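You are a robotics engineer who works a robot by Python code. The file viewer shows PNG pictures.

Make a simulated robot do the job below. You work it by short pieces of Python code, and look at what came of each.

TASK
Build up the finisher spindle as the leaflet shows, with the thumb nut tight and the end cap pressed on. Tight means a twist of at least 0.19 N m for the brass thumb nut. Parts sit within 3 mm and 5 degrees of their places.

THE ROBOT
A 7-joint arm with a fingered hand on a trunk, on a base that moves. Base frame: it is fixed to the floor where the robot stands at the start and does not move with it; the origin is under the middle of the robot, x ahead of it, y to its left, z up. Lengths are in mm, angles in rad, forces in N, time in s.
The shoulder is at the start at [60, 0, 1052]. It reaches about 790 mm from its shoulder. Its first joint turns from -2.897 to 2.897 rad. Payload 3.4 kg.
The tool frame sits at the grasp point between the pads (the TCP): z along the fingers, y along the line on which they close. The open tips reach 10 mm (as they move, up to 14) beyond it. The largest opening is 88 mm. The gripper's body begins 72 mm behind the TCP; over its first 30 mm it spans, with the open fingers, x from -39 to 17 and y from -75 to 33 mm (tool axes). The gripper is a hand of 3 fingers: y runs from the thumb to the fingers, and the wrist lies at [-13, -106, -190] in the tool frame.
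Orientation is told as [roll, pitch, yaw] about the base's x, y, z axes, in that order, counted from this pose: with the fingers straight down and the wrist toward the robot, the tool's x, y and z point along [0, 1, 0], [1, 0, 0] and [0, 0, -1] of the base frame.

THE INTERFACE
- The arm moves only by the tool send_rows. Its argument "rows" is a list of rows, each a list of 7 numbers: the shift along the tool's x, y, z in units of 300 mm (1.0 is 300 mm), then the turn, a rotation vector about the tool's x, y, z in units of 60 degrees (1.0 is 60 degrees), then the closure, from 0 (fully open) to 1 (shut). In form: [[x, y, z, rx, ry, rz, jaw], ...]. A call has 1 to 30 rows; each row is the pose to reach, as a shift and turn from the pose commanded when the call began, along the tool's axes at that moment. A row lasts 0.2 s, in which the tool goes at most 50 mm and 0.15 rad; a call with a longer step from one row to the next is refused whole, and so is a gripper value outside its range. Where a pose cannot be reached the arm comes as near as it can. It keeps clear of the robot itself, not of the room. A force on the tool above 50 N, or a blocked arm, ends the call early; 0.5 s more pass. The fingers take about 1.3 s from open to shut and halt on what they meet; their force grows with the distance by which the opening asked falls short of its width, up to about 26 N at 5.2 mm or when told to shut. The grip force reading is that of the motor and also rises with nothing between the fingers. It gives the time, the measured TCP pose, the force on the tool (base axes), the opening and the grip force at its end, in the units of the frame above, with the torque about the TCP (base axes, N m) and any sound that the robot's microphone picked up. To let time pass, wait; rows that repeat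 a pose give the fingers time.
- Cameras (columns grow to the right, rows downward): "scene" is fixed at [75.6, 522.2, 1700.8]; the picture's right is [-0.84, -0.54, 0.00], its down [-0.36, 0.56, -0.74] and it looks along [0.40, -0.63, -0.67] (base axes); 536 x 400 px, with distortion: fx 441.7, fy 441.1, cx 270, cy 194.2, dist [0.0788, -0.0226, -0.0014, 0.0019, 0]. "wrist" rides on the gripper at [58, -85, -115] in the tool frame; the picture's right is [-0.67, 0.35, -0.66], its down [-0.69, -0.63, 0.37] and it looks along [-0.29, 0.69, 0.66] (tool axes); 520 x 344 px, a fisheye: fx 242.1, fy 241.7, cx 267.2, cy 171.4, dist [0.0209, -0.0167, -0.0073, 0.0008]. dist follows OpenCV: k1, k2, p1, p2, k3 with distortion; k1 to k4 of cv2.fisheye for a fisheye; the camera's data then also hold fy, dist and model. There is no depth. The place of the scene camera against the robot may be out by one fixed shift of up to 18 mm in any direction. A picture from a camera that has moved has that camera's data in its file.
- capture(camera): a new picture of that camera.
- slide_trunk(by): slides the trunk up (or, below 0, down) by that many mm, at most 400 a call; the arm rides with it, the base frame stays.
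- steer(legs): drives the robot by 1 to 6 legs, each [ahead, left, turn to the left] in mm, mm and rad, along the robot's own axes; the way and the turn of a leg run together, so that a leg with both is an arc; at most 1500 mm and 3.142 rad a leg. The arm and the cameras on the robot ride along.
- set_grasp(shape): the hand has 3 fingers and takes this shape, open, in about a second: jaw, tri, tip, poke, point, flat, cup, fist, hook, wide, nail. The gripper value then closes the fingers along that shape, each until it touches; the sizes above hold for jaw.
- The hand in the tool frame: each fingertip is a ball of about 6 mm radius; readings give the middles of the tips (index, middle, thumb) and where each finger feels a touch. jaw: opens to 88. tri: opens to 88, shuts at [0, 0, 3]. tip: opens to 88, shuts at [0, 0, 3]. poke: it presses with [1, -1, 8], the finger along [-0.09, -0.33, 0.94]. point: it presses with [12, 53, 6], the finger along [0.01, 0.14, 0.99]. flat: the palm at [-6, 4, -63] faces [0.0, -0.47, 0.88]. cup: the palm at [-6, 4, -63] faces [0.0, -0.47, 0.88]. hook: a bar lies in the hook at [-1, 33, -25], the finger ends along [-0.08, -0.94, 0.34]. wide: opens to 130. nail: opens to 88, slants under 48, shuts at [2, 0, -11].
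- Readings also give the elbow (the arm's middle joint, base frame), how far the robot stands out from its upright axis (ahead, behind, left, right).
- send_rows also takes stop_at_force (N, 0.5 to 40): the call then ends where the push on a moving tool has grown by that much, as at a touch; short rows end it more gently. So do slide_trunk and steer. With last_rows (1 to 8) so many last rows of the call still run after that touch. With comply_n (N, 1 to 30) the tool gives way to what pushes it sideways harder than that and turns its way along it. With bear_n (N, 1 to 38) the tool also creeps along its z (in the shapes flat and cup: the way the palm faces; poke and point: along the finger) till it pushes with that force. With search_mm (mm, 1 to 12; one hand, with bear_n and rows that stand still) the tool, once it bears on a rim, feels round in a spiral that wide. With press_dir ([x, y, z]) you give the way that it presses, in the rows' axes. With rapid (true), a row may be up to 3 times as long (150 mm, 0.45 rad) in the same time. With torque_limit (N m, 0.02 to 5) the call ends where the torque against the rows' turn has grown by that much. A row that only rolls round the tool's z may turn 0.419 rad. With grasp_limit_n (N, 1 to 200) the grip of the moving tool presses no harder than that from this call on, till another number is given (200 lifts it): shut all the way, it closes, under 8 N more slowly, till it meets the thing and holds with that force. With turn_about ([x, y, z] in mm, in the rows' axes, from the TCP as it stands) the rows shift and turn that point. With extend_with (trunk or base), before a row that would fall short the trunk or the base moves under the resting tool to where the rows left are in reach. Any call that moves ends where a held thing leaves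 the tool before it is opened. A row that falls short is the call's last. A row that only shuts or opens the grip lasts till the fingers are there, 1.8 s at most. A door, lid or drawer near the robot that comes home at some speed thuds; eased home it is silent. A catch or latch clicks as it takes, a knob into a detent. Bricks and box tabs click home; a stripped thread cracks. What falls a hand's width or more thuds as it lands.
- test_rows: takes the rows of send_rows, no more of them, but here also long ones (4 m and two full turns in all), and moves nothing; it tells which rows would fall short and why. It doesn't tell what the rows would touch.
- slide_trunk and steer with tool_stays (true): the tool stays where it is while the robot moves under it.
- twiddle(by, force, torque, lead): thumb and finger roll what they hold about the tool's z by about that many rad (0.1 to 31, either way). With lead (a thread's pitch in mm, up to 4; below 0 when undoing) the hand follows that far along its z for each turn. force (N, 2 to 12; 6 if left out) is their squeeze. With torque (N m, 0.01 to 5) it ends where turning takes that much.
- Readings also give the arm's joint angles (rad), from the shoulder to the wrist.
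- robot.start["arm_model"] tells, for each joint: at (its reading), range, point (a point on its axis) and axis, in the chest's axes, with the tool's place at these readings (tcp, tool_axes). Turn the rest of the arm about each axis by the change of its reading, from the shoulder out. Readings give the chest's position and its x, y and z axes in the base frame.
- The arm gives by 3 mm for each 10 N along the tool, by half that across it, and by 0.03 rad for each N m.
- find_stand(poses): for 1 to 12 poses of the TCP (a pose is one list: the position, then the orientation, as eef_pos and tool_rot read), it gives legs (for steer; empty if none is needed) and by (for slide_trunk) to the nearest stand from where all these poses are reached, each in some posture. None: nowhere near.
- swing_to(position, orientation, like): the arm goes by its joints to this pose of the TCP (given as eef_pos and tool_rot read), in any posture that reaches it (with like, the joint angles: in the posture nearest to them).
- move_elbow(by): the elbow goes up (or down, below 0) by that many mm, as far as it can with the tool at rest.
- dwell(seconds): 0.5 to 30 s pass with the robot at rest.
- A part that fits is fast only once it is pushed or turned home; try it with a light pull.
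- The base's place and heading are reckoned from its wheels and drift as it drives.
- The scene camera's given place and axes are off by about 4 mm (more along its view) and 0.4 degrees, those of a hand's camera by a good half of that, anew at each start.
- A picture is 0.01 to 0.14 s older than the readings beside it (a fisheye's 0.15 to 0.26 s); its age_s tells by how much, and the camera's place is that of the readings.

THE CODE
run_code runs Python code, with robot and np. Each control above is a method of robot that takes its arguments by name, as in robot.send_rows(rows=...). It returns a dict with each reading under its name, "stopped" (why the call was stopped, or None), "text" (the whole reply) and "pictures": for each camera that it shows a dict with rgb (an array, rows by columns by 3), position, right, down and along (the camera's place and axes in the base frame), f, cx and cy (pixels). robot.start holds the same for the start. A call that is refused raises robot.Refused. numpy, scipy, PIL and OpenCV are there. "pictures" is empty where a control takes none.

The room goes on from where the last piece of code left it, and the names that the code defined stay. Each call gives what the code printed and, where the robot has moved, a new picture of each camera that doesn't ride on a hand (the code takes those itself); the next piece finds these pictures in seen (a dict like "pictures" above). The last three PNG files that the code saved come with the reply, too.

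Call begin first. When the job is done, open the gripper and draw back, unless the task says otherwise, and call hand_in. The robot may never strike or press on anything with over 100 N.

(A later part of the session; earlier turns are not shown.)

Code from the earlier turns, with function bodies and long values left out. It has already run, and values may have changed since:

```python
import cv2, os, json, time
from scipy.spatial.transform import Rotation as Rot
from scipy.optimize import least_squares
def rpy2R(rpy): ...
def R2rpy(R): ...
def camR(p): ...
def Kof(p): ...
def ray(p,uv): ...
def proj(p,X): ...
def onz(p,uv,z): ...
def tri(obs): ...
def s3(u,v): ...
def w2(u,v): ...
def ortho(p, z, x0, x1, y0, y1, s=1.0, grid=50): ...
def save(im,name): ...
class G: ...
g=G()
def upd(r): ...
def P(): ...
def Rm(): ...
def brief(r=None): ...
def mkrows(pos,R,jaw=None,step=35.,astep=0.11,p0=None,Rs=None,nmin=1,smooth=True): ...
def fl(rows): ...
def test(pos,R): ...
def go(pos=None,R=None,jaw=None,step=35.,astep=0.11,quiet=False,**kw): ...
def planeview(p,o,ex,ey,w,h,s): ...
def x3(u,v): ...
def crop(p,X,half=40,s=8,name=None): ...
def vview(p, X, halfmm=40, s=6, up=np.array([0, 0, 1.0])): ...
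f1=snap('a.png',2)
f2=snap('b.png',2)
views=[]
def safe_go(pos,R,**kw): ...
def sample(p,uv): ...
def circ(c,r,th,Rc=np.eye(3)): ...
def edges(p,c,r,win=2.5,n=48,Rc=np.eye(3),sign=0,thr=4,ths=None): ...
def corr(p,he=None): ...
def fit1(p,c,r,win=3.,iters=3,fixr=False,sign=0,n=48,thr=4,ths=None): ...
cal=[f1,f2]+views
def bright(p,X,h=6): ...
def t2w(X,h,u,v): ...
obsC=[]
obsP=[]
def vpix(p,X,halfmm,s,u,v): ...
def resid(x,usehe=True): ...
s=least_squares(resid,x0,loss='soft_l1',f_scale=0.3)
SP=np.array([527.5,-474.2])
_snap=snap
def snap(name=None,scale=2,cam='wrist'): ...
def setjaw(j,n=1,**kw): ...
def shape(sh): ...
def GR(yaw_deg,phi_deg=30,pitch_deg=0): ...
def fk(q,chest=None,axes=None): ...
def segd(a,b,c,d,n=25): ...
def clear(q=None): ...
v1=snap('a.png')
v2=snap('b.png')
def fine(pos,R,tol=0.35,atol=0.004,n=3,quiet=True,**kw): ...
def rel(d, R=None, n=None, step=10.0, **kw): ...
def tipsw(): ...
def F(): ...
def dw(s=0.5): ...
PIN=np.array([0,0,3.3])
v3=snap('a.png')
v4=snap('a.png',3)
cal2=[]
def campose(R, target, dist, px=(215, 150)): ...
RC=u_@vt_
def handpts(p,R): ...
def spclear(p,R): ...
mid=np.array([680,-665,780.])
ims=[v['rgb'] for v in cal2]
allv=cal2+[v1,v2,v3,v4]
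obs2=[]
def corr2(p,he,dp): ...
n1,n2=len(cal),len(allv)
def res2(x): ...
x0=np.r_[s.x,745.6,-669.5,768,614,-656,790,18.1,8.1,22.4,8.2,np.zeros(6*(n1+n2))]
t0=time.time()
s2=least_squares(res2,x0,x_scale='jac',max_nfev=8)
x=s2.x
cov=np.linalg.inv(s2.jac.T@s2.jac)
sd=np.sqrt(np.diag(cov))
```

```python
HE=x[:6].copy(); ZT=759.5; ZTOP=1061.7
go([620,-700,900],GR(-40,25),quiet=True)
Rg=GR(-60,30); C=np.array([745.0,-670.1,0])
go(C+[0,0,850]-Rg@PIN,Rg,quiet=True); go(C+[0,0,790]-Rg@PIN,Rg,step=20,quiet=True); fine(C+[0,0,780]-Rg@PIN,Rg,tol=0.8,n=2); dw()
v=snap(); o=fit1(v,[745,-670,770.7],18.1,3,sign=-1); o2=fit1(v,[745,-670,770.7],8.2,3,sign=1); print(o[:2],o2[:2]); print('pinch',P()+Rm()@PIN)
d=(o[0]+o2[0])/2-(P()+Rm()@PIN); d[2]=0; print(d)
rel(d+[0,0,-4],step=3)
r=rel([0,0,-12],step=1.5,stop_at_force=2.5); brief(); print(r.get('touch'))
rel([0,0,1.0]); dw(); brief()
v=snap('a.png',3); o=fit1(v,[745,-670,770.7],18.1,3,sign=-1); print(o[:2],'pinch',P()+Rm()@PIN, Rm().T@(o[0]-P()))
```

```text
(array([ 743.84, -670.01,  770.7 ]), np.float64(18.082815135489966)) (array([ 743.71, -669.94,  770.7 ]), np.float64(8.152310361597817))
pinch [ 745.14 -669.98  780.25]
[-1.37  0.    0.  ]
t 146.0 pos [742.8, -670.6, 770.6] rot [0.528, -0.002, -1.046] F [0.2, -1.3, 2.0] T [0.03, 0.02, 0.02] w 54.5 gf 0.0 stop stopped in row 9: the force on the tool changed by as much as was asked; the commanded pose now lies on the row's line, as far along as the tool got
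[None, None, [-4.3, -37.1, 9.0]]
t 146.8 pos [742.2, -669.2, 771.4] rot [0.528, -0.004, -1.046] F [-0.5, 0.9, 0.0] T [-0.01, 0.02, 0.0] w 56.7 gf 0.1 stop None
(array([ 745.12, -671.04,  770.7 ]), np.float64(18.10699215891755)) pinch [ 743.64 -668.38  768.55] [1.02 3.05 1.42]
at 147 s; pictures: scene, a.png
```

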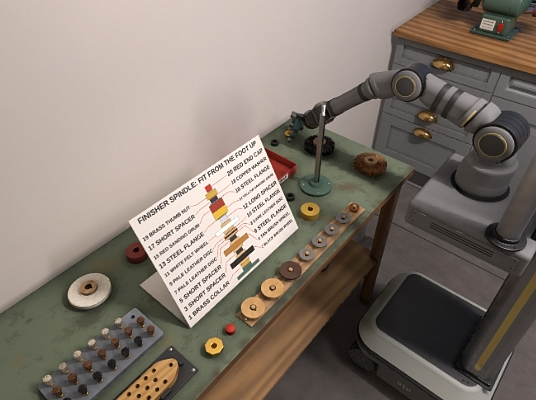

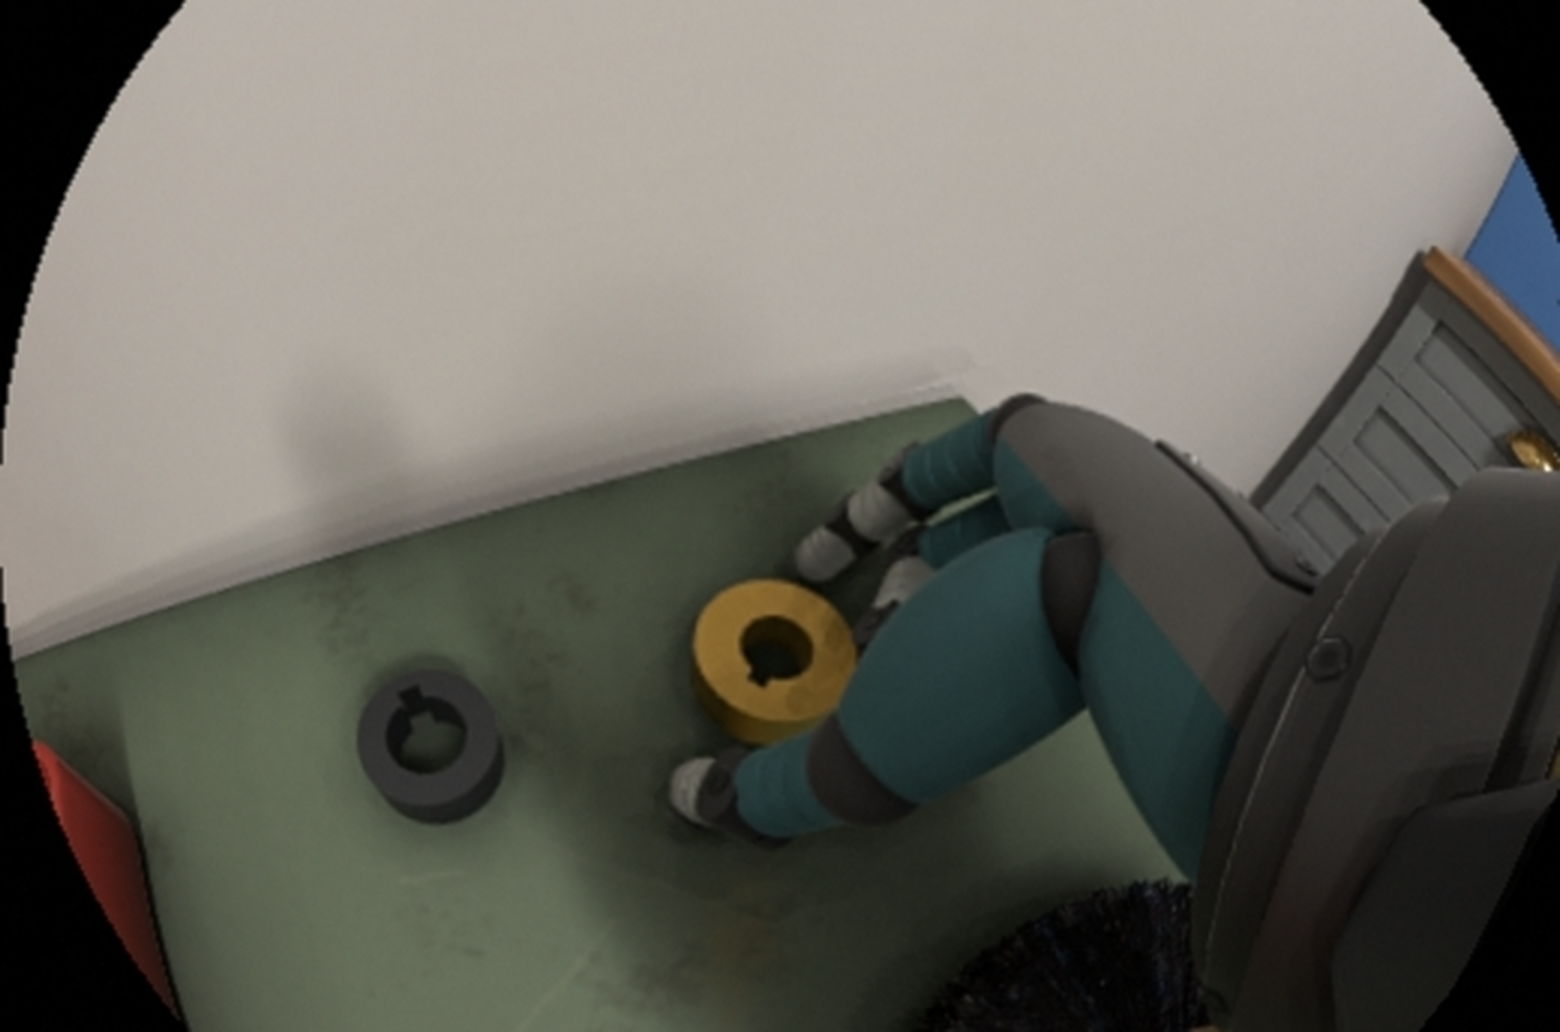

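```python
rel(Rm()@[0,2.5,0]); 
r=setjaw(1.0,2,grasp_limit_n=12); r=dw(); brief(); print(r['fingertips'],r.get('touch'))
va=snap()
rel([0,0,25],step=8); r=dw(); brief(); print(r['fingertips'],r.get('touch'))
vb=snap('a.png',3)
save(np.hstack([crop(va,(258,220),45,8),crop(vb,(258,220),45,8)]),'b.png')
```

```text
t 150.1 pos [743.5, -672.9, 771.5] rot [0.528, -0.004, -1.046] F [0.4, -1.1, -0.2] T [-0.01, -0.01, 0.01] w 30.3 gf 12.2 stop None
[[0.3, 18.8, 3.0], [-7.1, -2.7, -47.4], [0.3, -23.6, 1.6]] [[-0.8, 16.1, 3.3], None, [-0.2, -20.5, 2.5]]
t 152.0 pos [744.2, -671.2, 797.2] rot [0.528, -0.004, -1.046] F [-0.7, -0.5, -0.6] T [0.0, -0.03, 0.01] w 29.9 gf 11.5 stop None
[[0.3, 18.8, 3.0], [-8.0, -2.2, -49.4], [-0.7, -23.5, 1.8]] [[-0.2, 16.3, 3.0], None, [0.2, -19.2, 1.9]]
at 152 s; pictures: scene, a.png, b.png
```

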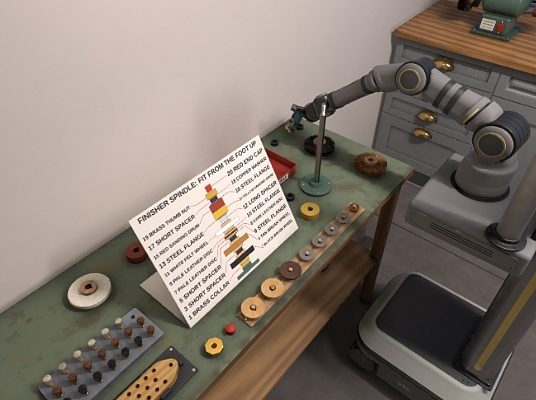

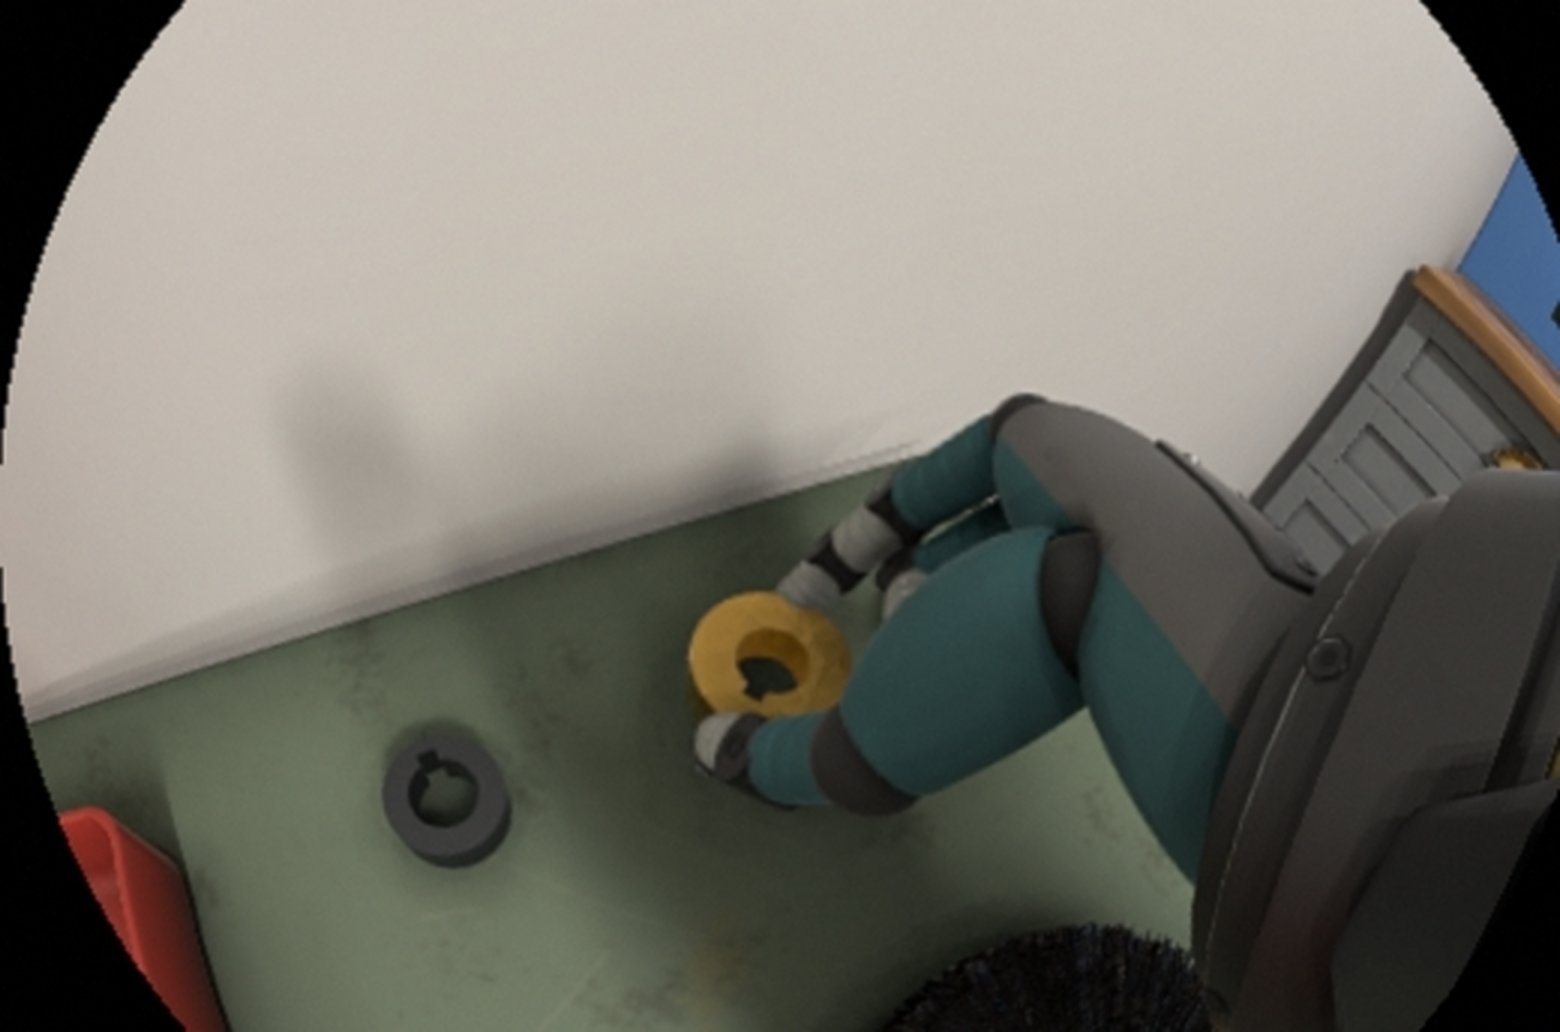

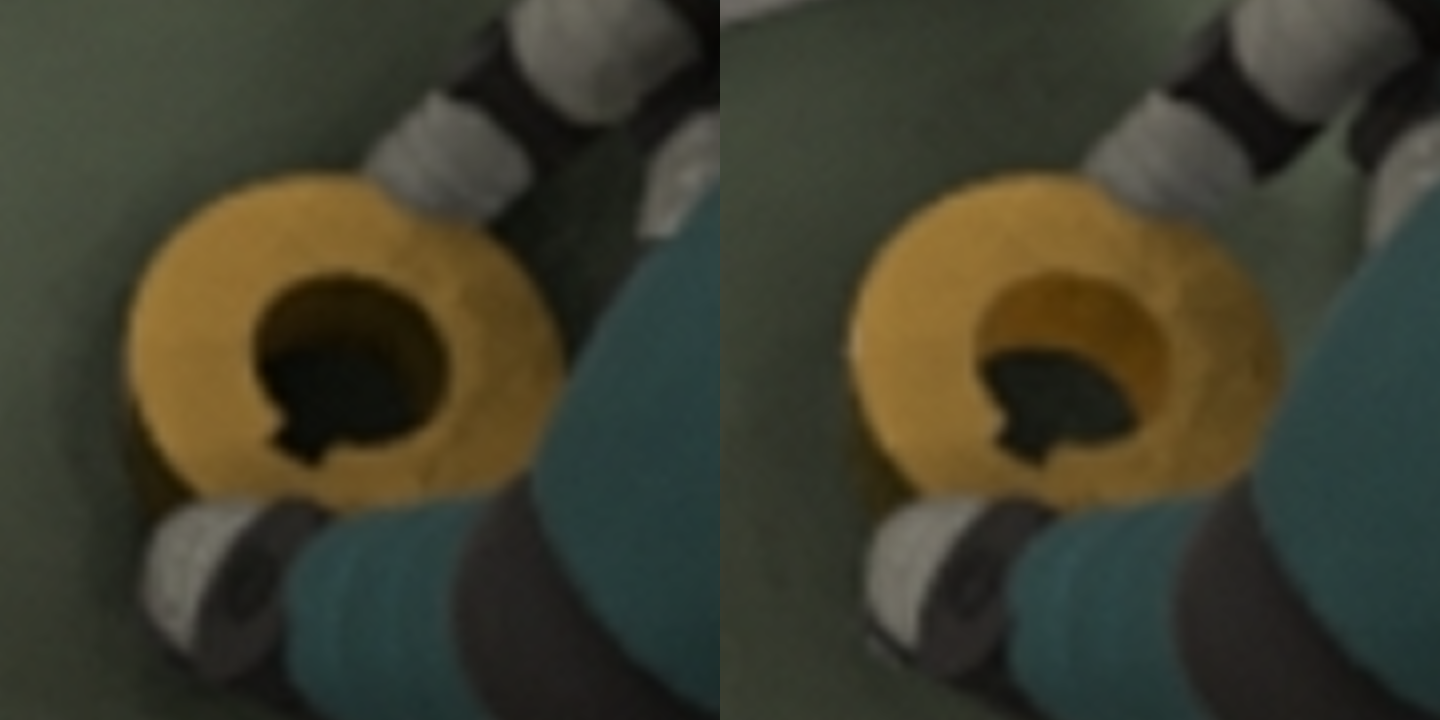

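```python
def keydir(v,c,guess=None,r0=9.0,r1=10.4,plot=False):
    th=np.radians(np.arange(0,360,1.0)); rr=np.linspace(r0,r1,5)
    I=sample(v,proj(v,circ(c,rr[None,:],th[:,None]).reshape(-1,3)).reshape(360,5,2)).mean(1)
    Io=sample(v,proj(v,circ(c,np.array([[12.3,12.8]]),th[:,None]).reshape(-1,3)).reshape(360,2,2)).mean(1)
    from scipy.ndimage import median_filter,uniform_filter1d
    bg=np.stack([median_filter(I[:,k],size=91,mode='wrap') for k in range(3)],1)
    d=np.linalg.norm(I-bg,axis=1); sc=uniform_filter1d(d,29,mode='wrap')
    if guess is not None:
        m=np.abs((np.arange(360)-guess+180)%360-180)<25; sc=sc*m
    k=int(np.argmax(sc)); idx=np.arange(k-30,k+31); dd=d[idx%360]; h=0.5*np.percentile(dd[20:41],60)
    ins=np.where(dd>h)[0]; 
    return ((idx[ins[0]]+idx[ins[-1]])/2+180)%360-180, idx[ins[-1]]-idx[ins[0]], round(sc[k])
o=fit1(va,[745,-670,770.7],18.1,4,sign=-1); o2=fit1(va,o[0],8.2,2,sign=1); print(o[:2],o2[:2],o[3],o2[3])
kd=keydir(va,o2[0]); print(kd)
class Held: pass
def sethold(v,ctop,kdeg,h,r):
    H=Held(); H.top=v['R'].T@(np.array(ctop)-v['tcp']); H.up=v['R'].T@np.array([0,0,1.]); H.key=v['R'].T@np.array([np.cos(np.radians(kdeg)),np.sin(np.radians(kdeg)),0]); H.h=h; H.r=r
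    print('held top',H.top,'up',H.up,'key',H.key); return H
H=sethold(va,(o[0]+o2[0])/2,kd[0],12,18.1)
SP=np.array([528.0,-474.1])
ims=[]
for v in [f1,f2,views[3]]:
    v=corr(v); d=np.r_[SP,0]-v['position']; d[2]=0; d/=np.linalg.norm(d); ex=np.cross(d,[0,0,1.])
    im=planeview(v,np.r_[SP,1065]-ex*15,ex,np.array([0,0,-1.]),30,110,10); ims.append(im)
    pr=im[650:1050].mean(0).mean(1); print(np.degrees(np.arctan2(-d[1],-d[0])), pr[50:250:5].round())
save(np.hstack(ims),'a.png')
```

```text
(array([ 744.29, -671.99,  770.7 ]), np.float64(18.163344609540143)) (array([ 744.03, -671.9 ,  770.7 ]), np.float64(8.263327155287238)) 0.6875 0.9583333333333334
(np.float64(116.5), np.int64(25), 104)
held top [ 0.5  -0.5   1.22] up [ 0.5   0.   -0.86] key [ 0.06 -1.    0.03]
-178.87286097022425 [90. 90. 90. 90. 90. 89. 84. 79. 75. 73. 72. 71. 69. 63. 51. 37. 28. 25. 24. 25. 27. 34. 45. 55. 61. 63. 64. 64. 65. 65. 66. 67. 67. 67. 69. 74. 80. 84. 86.
 86.]
-166.83608349815776 [84. 86. 86. 84. 80. 74. 65. 51. 37. 27. 24. 24. 25. 26. 31. 39. 49. 58. 62. 63. 63. 64. 64. 65. 65. 66. 66. 66. 66. 66. 67. 68. 72. 78. 84. 88. 89. 89. 89.
 89.]
-177.55103651180562 [63. 63. 62. 63. 66. 70. 71. 71. 69. 68. 67. 64. 58. 49. 40. 34. 32. 32. 34. 40. 50. 61. 67. 70. 70. 71. 72. 74. 75. 77. 78. 80. 81. 83. 86. 87. 87. 85. 84.
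 83.]
at 152 s; pictures: a.png
```

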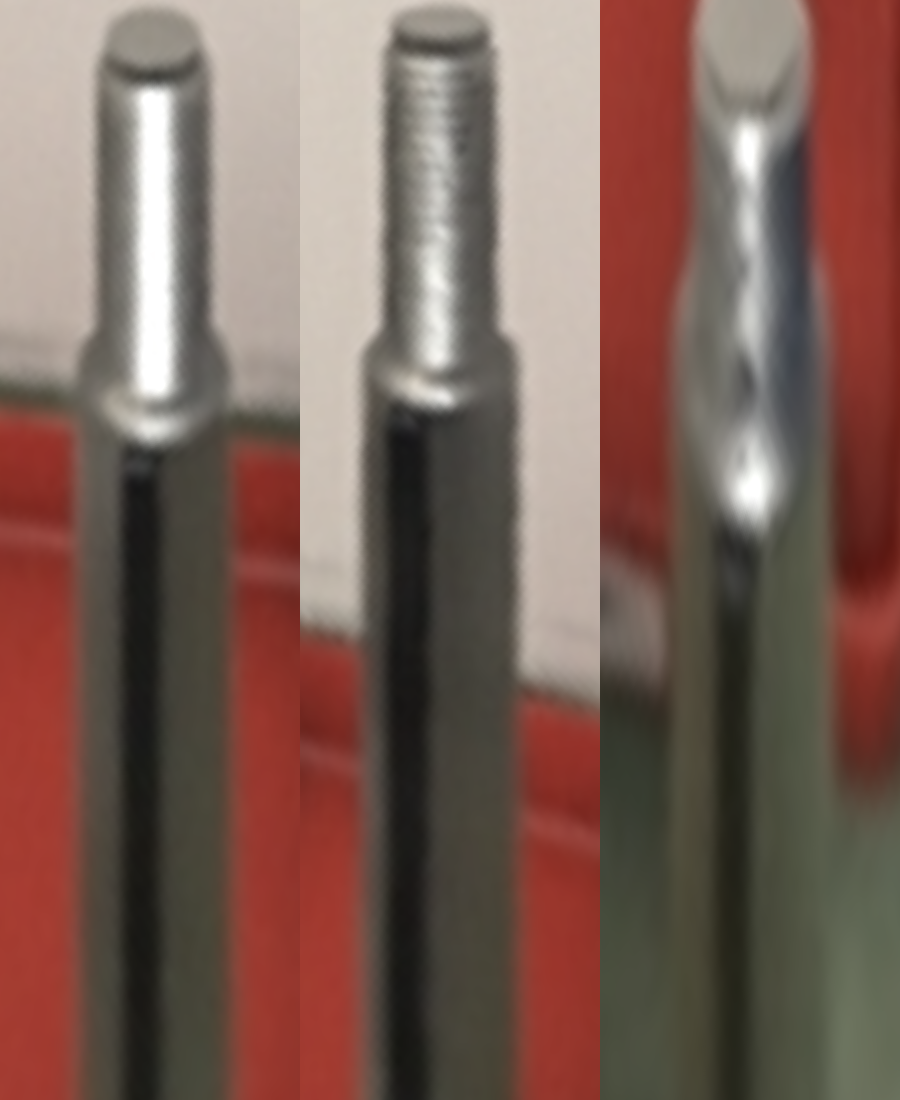

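```python
KEY=172.7
def showkey(v,c,k,h=22,s=14):
    im=ortho(v,c[2],c[0]-h,c[0]+h,c[1]-h,c[1]+h,s,0)
    im=np.clip((im.astype(float)/max(np.percentile(im,98),1))**0.8*255,0,255).astype(np.uint8)
    def px(dx,dy): return (int(round((h-dy)*s)),int(round((h-dx)*s)))
    a=np.radians(k); u=np.array([np.cos(a),np.sin(a)]); n=np.array([-u[1],u[0]])
    cv2.line(im,px(*(u*11.5)),px(*(u*16)),(0,255,255),1)
    for sg in(-1,1): cv2.line(im,px(*(u*11.5+sg*2.3*n)),px(*(u*14+sg*2.3*n)),(0,255,255),1)
    for t in np.radians(np.arange(0,360,15)): cv2.circle(im,px(8.25*np.cos(t),8.25*np.sin(t)),1,(0,255,255),-1)
    cv2.circle(im,px(0,0),2,(0,255,255),-1)
    return im
print(keydir(v4 and corr(v4),fit1(corr(v4),[745,-670,770.7],8.2,3,sign=1)[0]))
save(np.hstack([showkey(va,o2[0],kd[0])]),'b.png')
def insR(H,kdeg=None):
    kdeg=KEY if kdeg is None else kdeg
    k=H.key-H.up*(H.key@H.up); k/=np.linalg.norm(k)
    A=np.array([k,np.cross(H.up,k),H.up]).T
    a=np.radians(kdeg); kk=np.array([np.cos(a),np.sin(a),0]); B=np.array([kk,np.cross([0,0,1.],kk),[0,0,1.]]).T
    return B@A.T
def yawof(R): return np.degrees(np.arctan2(R[1,1],R[0,1]))
Ri=insR(H); print(yawof(Ri))
go([700,-670,900],None,quiet=True); go([640,-640,1100],GR(-30,30),quiet=True); print(clear())
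for z in (1090,1000,900,790): print(test(np.r_[SP,z],Ri)[:200])
safe_go(np.r_[SP,ZTOP+H.h+25]+Ri@[0,-25,0]-Ri@H.top,Ri); dw()
vs=snap('a.png',3)
```

```text
(np.float64(115.5), np.int64(25), 106)
-3.7313853706841194
{'fore': 285, 'wr': 251, 'elbow': array([ 187., -707., 1267.]), 'wrist': array([ 498., -677., 1258.])}
every row is in reach
fingertips at the last pose, as now bent (base frame): [[546.0, -475.0, 1088.0], [523.0, -505.0, 1129.0], [504.0, -473.0, 1088.0]]
every row is in reach
fingertips at the last pose, as now bent (base frame): [[546.0, -475.0, 998.0], [523.0, -506.0, 1039.0], [504.0, -473.0, 998.0]]
every row is in reach
fingertips at the last pose, as now bent (base frame): [[546.0, -475.0, 898.0], [523.0, -506.0, 939.0], [504.0, -473.0, 898.0]]
every row is in reach
fingertips at the last pose, as now bent (base frame): [[547.0, -476.0, 788.0], [523.0, -506.0, 829.0], [505.0, -473.0, 788.0]]
t 158.1 pos [501.9, -475.0, 1097.5] rot [0.521, -0.009, -0.063] F [-0.3, -0.4, -1.0] T [0.03, -0.03, 0.0] w 29.7 gf 11.9 stop None
at 159 s; pictures: scene, b.png, a.png
```

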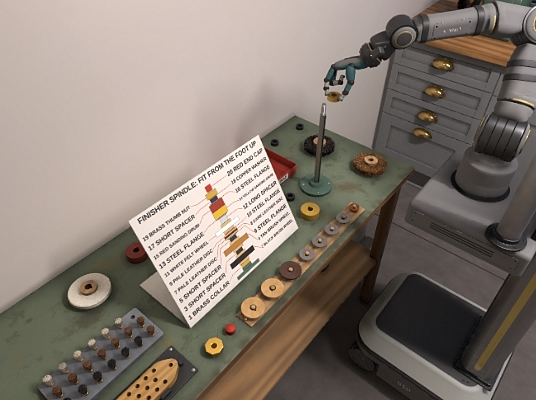

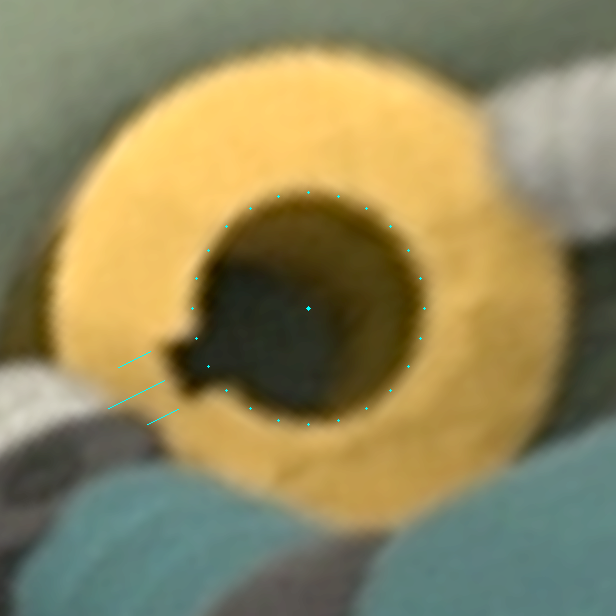

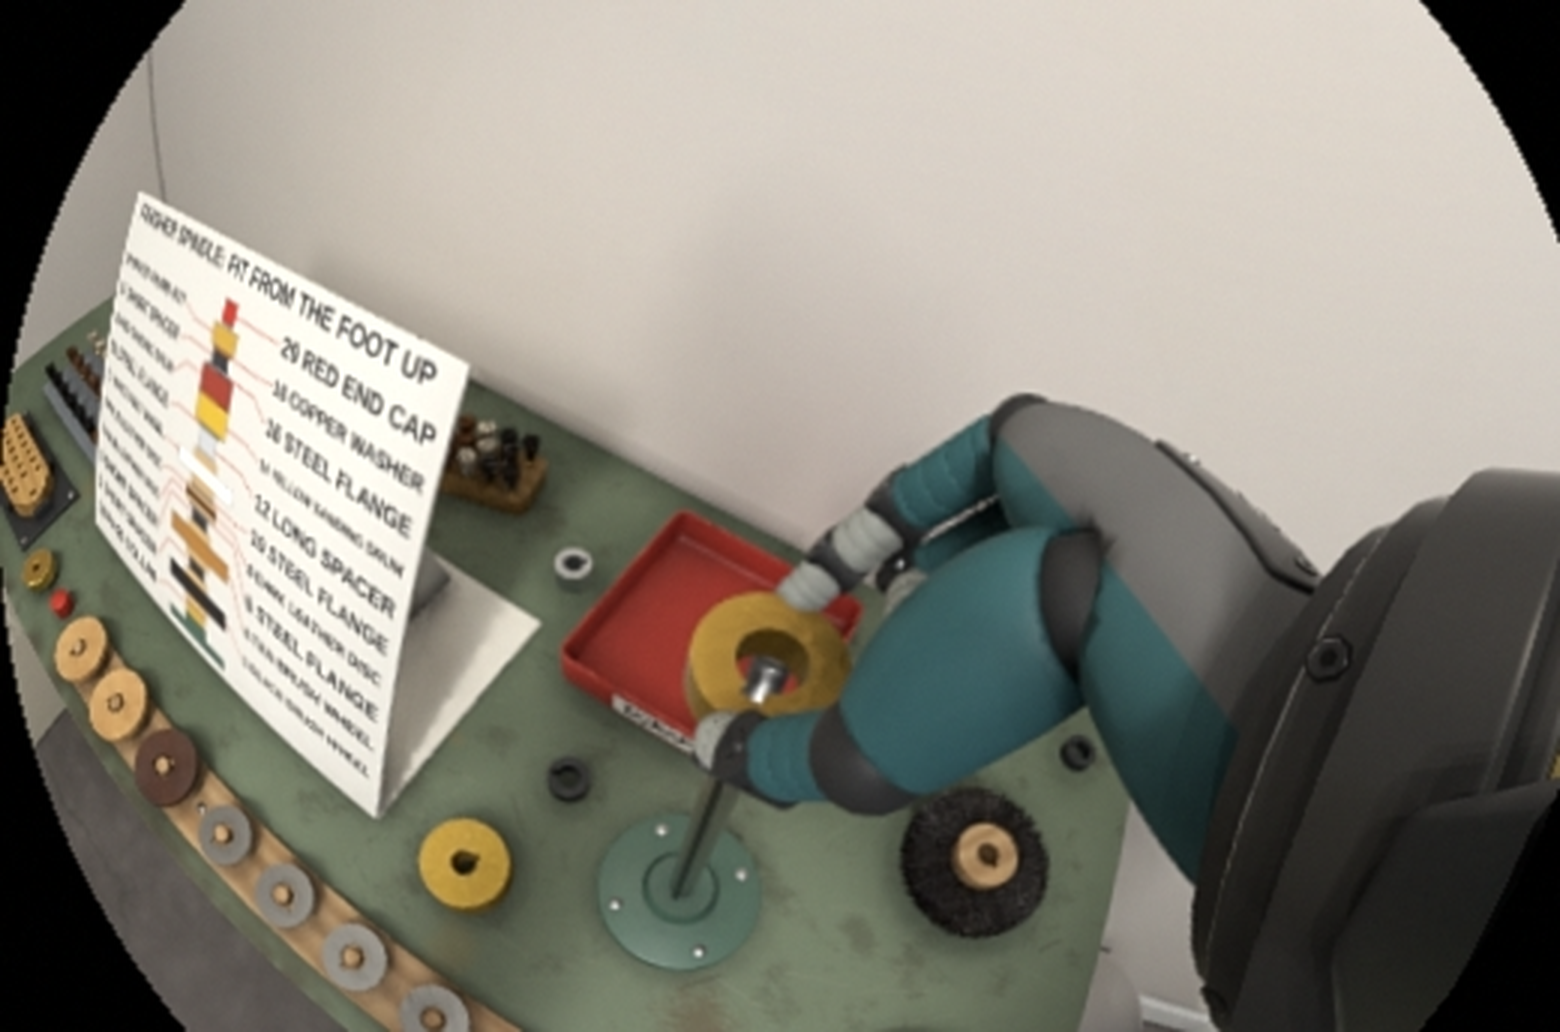

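```python
def side(R):  # horizontal unit vector toward the tool's +x
    s_=R[:,0].copy(); s_[2]=0; return s_/np.linalg.norm(s_)
go(np.r_[SP,ZTOP+H.h+8]-side(Ri)*34-Ri@H.top,Ri,step=20); dw()
vs=snap()
def showtop(v,c,h=14,s=20):
    im=ortho(v,c[2],c[0]-h,c[0]+h,c[1]-h,c[1]+h,s,0)
    for t in np.radians(np.arange(0,360,15)):
        cv2.circle(im,(int(round((h-5.1*np.sin(t))*s)),int(round((h-5.1*np.cos(t))*s))),1,(0,255,255),-1)
    return im
o=fit1(vs,np.r_[SP,ZTOP],5.1,2.5); print(o[0],o[1],o[3])
save(np.hstack([showtop(vs,np.r_[SP,ZTOP]),showtop(vs,o[0])]),'a.png'); crop(vs,np.r_[SP,ZTOP-10],50,8,'b.png');
```

```text
t 159.7 pos [526.8, -508.3, 1083.2] rot [0.529, -0.003, -0.067] F [0.1, 0.1, -1.4] T [0.0, 0.0, 0.0] w 29.5 gf 11.9 stop None
[ 527.67 -474.1  1061.7 ] 5.054481748979317 0.7916666666666666
at 160 s; pictures: scene, a.png, b.png
```

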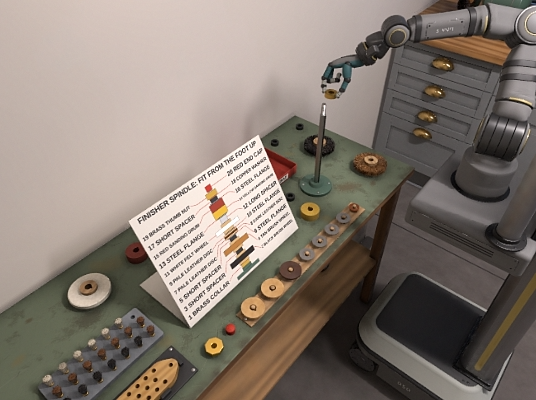

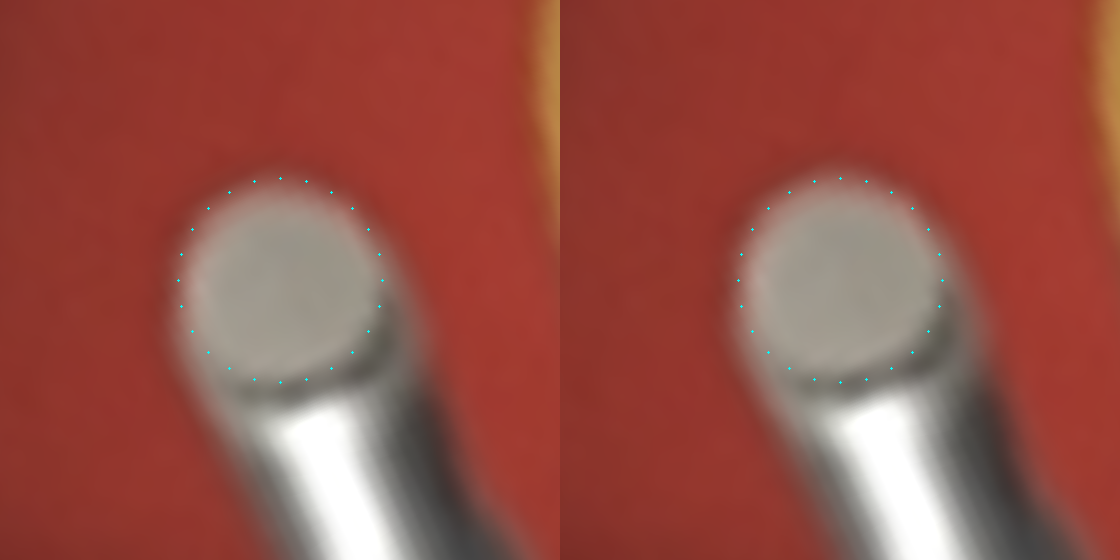

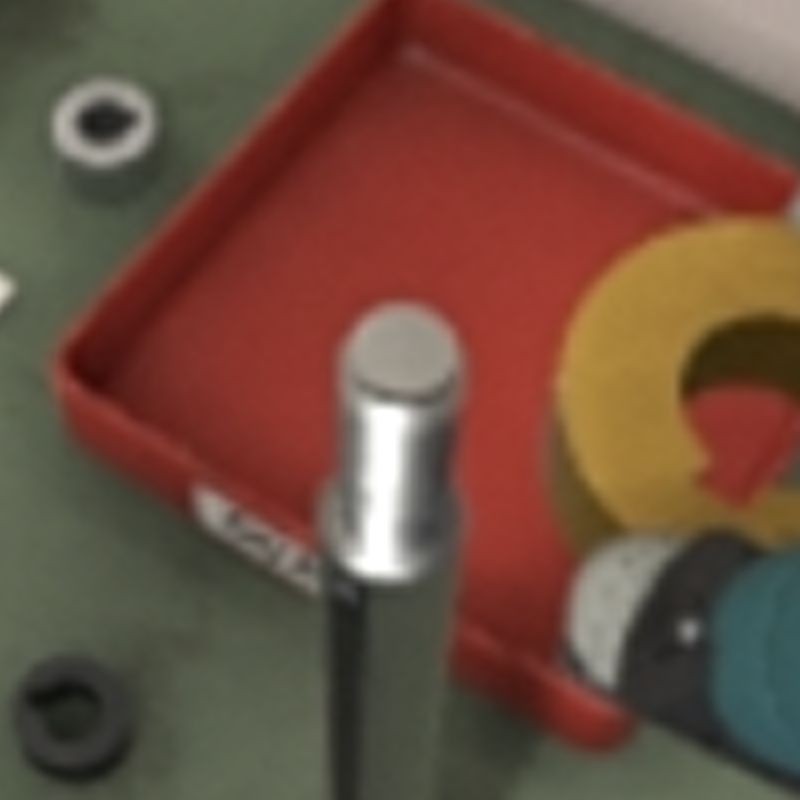

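```python
def ptop(): return P()+Rm()@H.top
sp=o[0][:2].copy()
go(np.r_[sp,ZTOP+H.h+6]-Ri@H.top,Ri,step=15); dw(); print(ptop())
r=rel(np.r_[sp,ZTOP]-ptop(),Ri,step=2.5,stop_at_force=3); dw(); brief(); print(ptop())
vs=snap(); c=vs['tcp']+vs['R']@H.top
o1=fit1(vs,c,18.1,2.5,sign=0); print(c,o1[:2],o1[3])
save(np.hstack([showkey(vs,c,KEY),cv2.resize(crop(vs,c,40,8),(616,616))]),'a.png')
```

```text
t 161.3 pos [527.0, -476.5, 1081.3] rot [0.528, 0.0, -0.068] F [-0.7, -0.3, -1.6] T [-0.01, 0.01, 0.03] w 29.5 gf 11.4 stop None
[ 526.57 -475.52 1080.6 ]
t 164.4 pos [529.2, -472.9, 1061.4] rot [0.531, -0.005, -0.063] F [-1.0, 0.5, -1.0] T [0.0, -0.01, -0.01] w 30.0 gf 12.1 stop None
[ 528.77 -471.82 1060.6 ]
[ 528.77 -471.82 1060.6 ] (array([ 528.16, -472.83, 1060.6 ]), np.float64(17.41342278743761)) 0.625
at 164 s; pictures: scene, a.png
```

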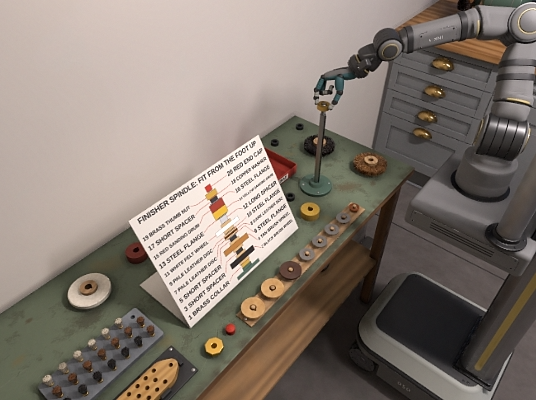

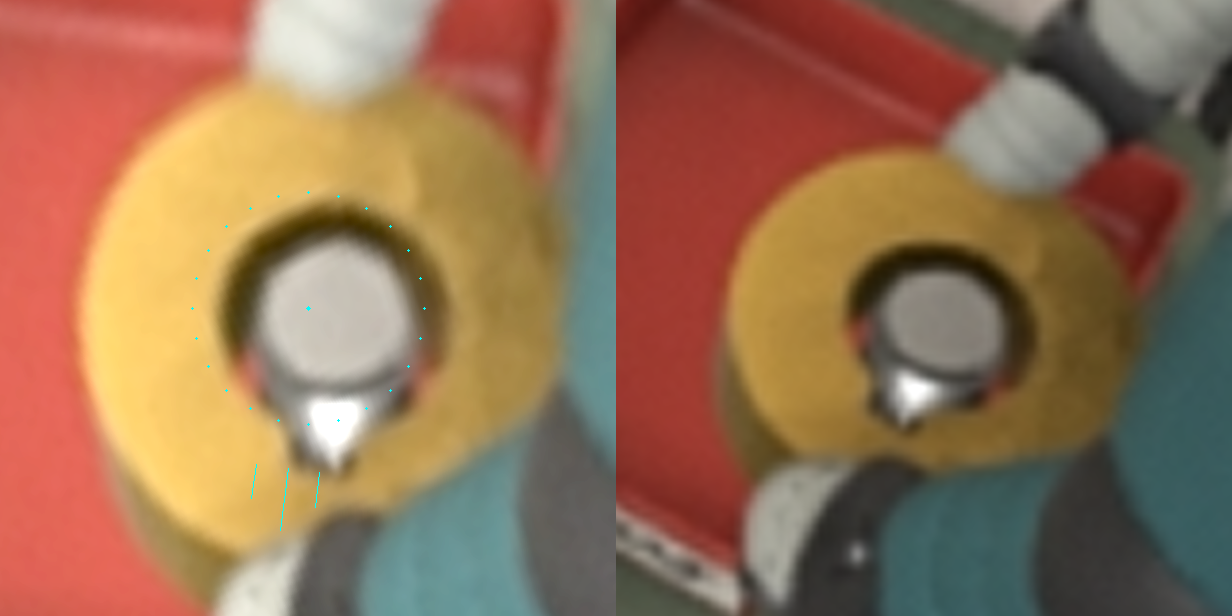

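```python
def Rfromn(n):
    n=n/np.linalg.norm(n); ax=np.cross([0,0,1.],n); s_=np.linalg.norm(ax)
    return np.eye(3) if s_<1e-9 else Rot.from_rotvec(ax/s_*np.arctan2(s_,n[2])).as_matrix()
def onplane(v,uv,c,n):
    d=ray(v,uv).reshape(-1,3); o_=v['position']; return o_+d*(((c-o_)@n)/(d@n))[:,None]
def fitpose(v,c,radii,n=(0,0,1.),win=3.,zs=1.0,signs=None,iters=4,tilts=0.3):
    c=np.array(c,float); c0=c.copy(); n=np.array(n,float); n0=n.copy()
    for it in range(iters):
        Rc=Rfromn(n); E=[edges(v,c,r_,max(win*0.65**it,1.2),72,Rc,sign=0 if signs is None else signs[k]) for k,r_ in enumerate(radii)]
        def f(a):
            nn=np.r_[a[3:5],1.]; nn/=np.linalg.norm(nn)
            out=[(np.linalg.norm(onplane(v,e_,a[:3],nn)-a[:3],axis=1)-r_)/0.2 for e_,r_ in zip(E,radii) if len(e_)]
            return np.concatenate(out)
        pri=lambda a: np.r_[(a[2]-c0[2])/zs,(a[3:5]-n0[:2]/n0[2])/tilts]
        sol=least_squares(lambda a:np.r_[np.sign(f(a))*np.sqrt(np.log1p(f(a)**2)),pri(a)],np.r_[c,n[:2]/n[2]])
        c=sol.x[:3]; n=np.r_[sol.x[3:5],1.]; n/=np.linalg.norm(n)
    inl=np.mean(np.abs(f(sol.x))<2)
    return c,n,inl
def showpose(v,c,n,radii,half=45,s=8):
    u0=proj(v,c); im=crop(v,u0,half,s); im=np.clip((im.astype(float)/max(np.percentile(im,99),1))**0.8*255,0,255).astype(np.uint8)
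    for r_ in radii:
        for q in proj(v,circ(c,r_,np.radians(np.arange(0,360,10.)),Rfromn(n))):
            cv2.circle(im,tuple(np.round((q-u0+half)*s).astype(int).tolist()),1,(0,255,255),-1)
    return im
c1,n1_,inl=fitpose(vs,c+[-0.5,-1.5,0],[18.1,8.25]); print(c1,np.degrees(np.arcsin(n1_[:2])),inl)
c2,n2_,inl=fitpose(va,va['tcp']+va['R']@H.top,[18.1,8.25]); print(c2,np.degrees(np.arcsin(n2_[:2])),inl)
c3,n3_,inl=fitpose(vb,vb['tcp']+vb['R']@H.top,[18.1,8.25]); print(c3,np.degrees(np.arcsin(n3_[:2])),inl)
save(np.hstack([showpose(vs,c1,n1_,[18.1,8.25]),showpose(vb,c3,n3_,[18.1,8.25])]),'a.png')
print(g.last['fingertips'],g.last['touch'])
```

```text
[ 527.82 -473.67 1060.83] [ 1.07 -0.68] 0.7552447552447552
[ 744.04 -671.84  770.81] [-0.47  0.9 ] 0.8181818181818182
[ 744.25 -671.41  796.27] [-0.95  0.39] 0.7832167832167832
[[0.3, 18.8, 3.0], [-8.0, -2.2, -49.4], [0.2, -22.9, 2.2]] [[-0.1, 15.5, 3.3], None, [-1.3, -19.0, 1.3]]
at 164 s; pictures: a.png
```

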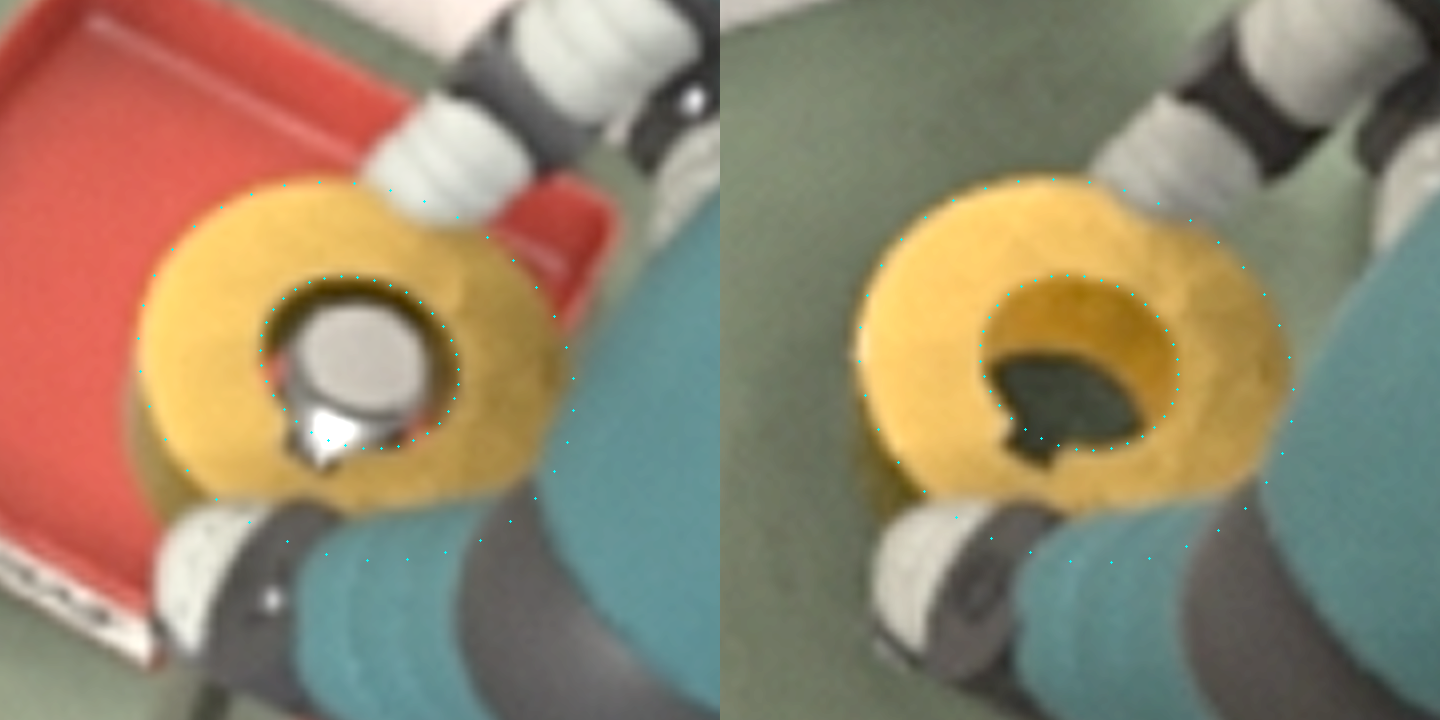

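```python
A=[]
for v in g.shots:
    if v['model']!='fisheye': continue
    o_,Rc=v['_raw'] if '_raw' in v else (v['position'],camR(v))
    A.append(np.r_[v['R'].T@(o_-v['tcp']),Rot.from_matrix(RC.T@v['R'].T@Rc).as_rotvec()*1000])
A=np.array(A); print(A[-22:]); print(A.mean(0),A.std(0))
for i in range(3):
    dw(); v=_snap(); print(P(),g.last['tool_rot'],v['position'],v['along'])
```

```text
[[  58.91  -84.03 -112.12   -0.54   -2.97    1.17]
 [  58.9   -85.07 -114.08    2.78   -0.48    1.42]
 [  59.27  -85.73 -114.2     0.46    0.73    1.14]
 [  57.08  -85.39 -115.07   -1.15   -2.5     4.65]
 [  60.62  -83.29 -113.01   -0.82    0.99   -0.19]
 [  57.6   -82.99 -113.83   -3.     -2.08    0.47]
 [  60.05  -84.97 -114.18   -1.05   -0.63    1.58]
 [  57.96  -84.84 -113.99    2.43   -2.66    0.21]
 [  57.73  -84.69 -114.64   -1.64   -3.28    1.23]
 [  56.8   -85.2  -113.81    0.88   -2.05    3.38]
 [  57.73  -86.3  -113.18    1.     -1.14   -0.07]
 [  58.14  -85.03 -113.6    -0.92   -1.35    1.24]
 [  56.75  -86.02 -113.24   -0.32   -2.89    3.27]
 [  58.94  -86.43 -113.2    -0.34   -1.86    2.25]
 [  59.4   -84.9  -113.11    0.94    0.05    0.19]
 [  58.46  -86.19 -113.44   -0.61    0.16    0.57]
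 [  58.2   -84.19 -113.24   -1.74   -0.85    1.49]
 [  58.84  -84.95 -114.6    -1.98   -0.57    0.53]
 [  57.87  -84.51 -114.59   -0.28    1.17    0.51]
 [  59.39  -83.65 -114.43    0.08   -1.2     0.59]
 [  58.15  -86.59 -114.81   -1.09    0.73    2.1 ]
 [  57.3   -85.8  -114.48    1.69   -0.2     0.06]]
[  58.42  -85.36 -113.7    -0.09   -0.4     0.53] [1.07 1.04 0.82 1.24 1.68 1.52]
[ 529.2 -472.9 1061.4] [0.531, -0.005, -0.063] [ 442.4 -476.  1188.7] [ 0.7   0.04 -0.71]
[ 529.2 -472.9 1061.4] [0.531, -0.005, -0.063] [ 442.4 -476.  1188.7] [ 0.7   0.04 -0.71]
[ 529.2 -473.  1061.4] [0.531, -0.005, -0.063] [ 442.4 -476.  1188.7] [ 0.7   0.04 -0.71]
at 166 s; pictures: scene
```

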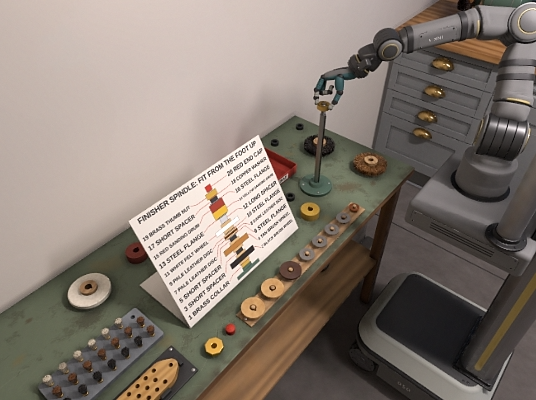

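```python
m=A.mean(0); TC0=m[:3].copy(); RC0=RC@Rot.from_rotvec(m[3:]/1000).as_matrix()
TCF=TC0+RC0@HE[:3]; RCF=RC0@Rot.from_rotvec(HE[3:]).as_matrix(); print(TCF)
def Pm(): return np.array(g.last['eef_pos'],float)
def Rmeas(): return rpy2R(g.last['tool_rot'])
g.p=Pm()+[-0.5,-0.9,0]; g.R=Rmeas()
def P(): return g.p.copy()
def Rm(): return g.R.copy()
def resync(): g.p=Pm(); g.R=Rmeas()
def send(rows,**kw):
    rows=fl(rows); p0,R0_=P(),Rm()
    r=upd(robot.send_rows(rows=rows,**kw))
    d=R0_@np.array(rows[-1][:3])*300; rv=np.array(rows[-1][3:6])*np.pi/3
    pp=p0+d; Rp=R0_@Rot.from_rotvec(rv).as_matrix(); L=np.linalg.norm(d); An=np.linalg.norm(rv)
    soft=any(k in kw for k in('comply_n','bear_n','turn_about','last_rows','extend_with'))
    if soft or np.linalg.norm(Pm()-pp)>4 and not r['stopped']: resync(); return r
    if r['stopped']:
        if L>0.3 and An<0.05:
            f_=np.clip((Pm()-p0)@d/L**2,-1,1); pp=p0+d*f_
            if np.linalg.norm(Pm()-pp)>3.5: resync(); return r
        else: resync(); return r
    if L<0.05 and An<1e-3: return r
    K=0.15 if (L<60 and An<0.15) else 0.5
    g.p=pp+K*(Pm()-pp); g.R=Rp@Rot.from_rotvec(max(K,0.3)*Rot.from_matrix(Rp.T@Rmeas()).as_rotvec()).as_matrix()
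    return r
def go(pos=None,R=None,jaw=None,step=35.,astep=0.11,quiet=True,**kw):
    pos=P() if pos is None else np.array(pos,float); R=Rm() if R is None else R
    if jaw is not None: g.jaw=jaw
    for it in range(8):
        rows=mkrows(pos,R,step=step,astep=astep)
        r=send(rows[:30],**kw)
        if r['stopped'] or len(rows)<=30: break
    if not quiet or r['stopped']: brief(r)
    if np.linalg.norm(Pm()-pos)>6 and not r['stopped']: print('!! short',Pm()-pos,r['text'].split('\n')[-1])
    return r
def rel(d,R=None,step=10.,**kw): return go(P()+np.array(d,float),R,step=step,**kw)
def setjaw(j,n=1,**kw):
    g.jaw=j; return send([[0,0,0,0,0,0,float(j)]]*n,**kw)
def fixcam(p):
    q=dict(p); q['position']=q['tcp']+q['R']@TCF; q['right'],q['down'],q['along']=(q['R']@RCF).T; return q
def snap(name=None,scale=2):
    return fixcam(_snap(name,scale))
def steer(legs,**kw):
    r=upd(robot.steer(legs=[[float(a) for a in l] for l in legs],**kw)); resync(); print('base',r['robot x, y, heading'],r['stopped']); return r
def trunk(by,**kw):
    r=upd(robot.slide_trunk(by=float(by),**kw)); resync(); print('trunk',r['trunk travel left (down, up)'],r['stopped']); return r
va=fixcam(va); c=va['tcp']+va['R']@H.top; print(c)
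o=fit1(va,np.r_[c[:2],770.9],18.1,4,sign=-1); o2=fit1(va,o[0],8.2,2,sign=1); kd=keydir(va,o2[0]); print(o[:2],o2[:2],kd)
H=sethold(va,(o[0]+o2[0])/2,kd[0],12,18.1); Ri=insR(H)
vs=snap(); c=ptop(); ot=fit1(vs,np.r_[c[:2],ZTOP],5.05,1.5,sign=-1); print(c,ot[:2],ot[3])
save(np.hstack([showkey(vs,c,KEY),cv2.resize(showtop(vs,ot[0]),(616,616))]),'a.png')
```

```text
[  61.78  -86.79 -116.79]
[ 744.16 -671.95  770.7 ]
(array([ 743.94, -671.17,  770.9 ]), np.float64(18.039171896168636)) (array([ 743.72, -671.09,  770.9 ]), np.float64(8.207184051777585)) (np.float64(116.5), np.int64(25), 102)
held top [ 0.72 -1.37  1.11] up [ 0.5   0.   -0.86] key [ 0.06 -1.    0.03]
[ 527.41 -472.64 1060.8 ] (array([ 527.29, -473.52, 1061.7 ]), np.float64(4.987937600097388)) 1.0
at 166 s; pictures: a.png
```

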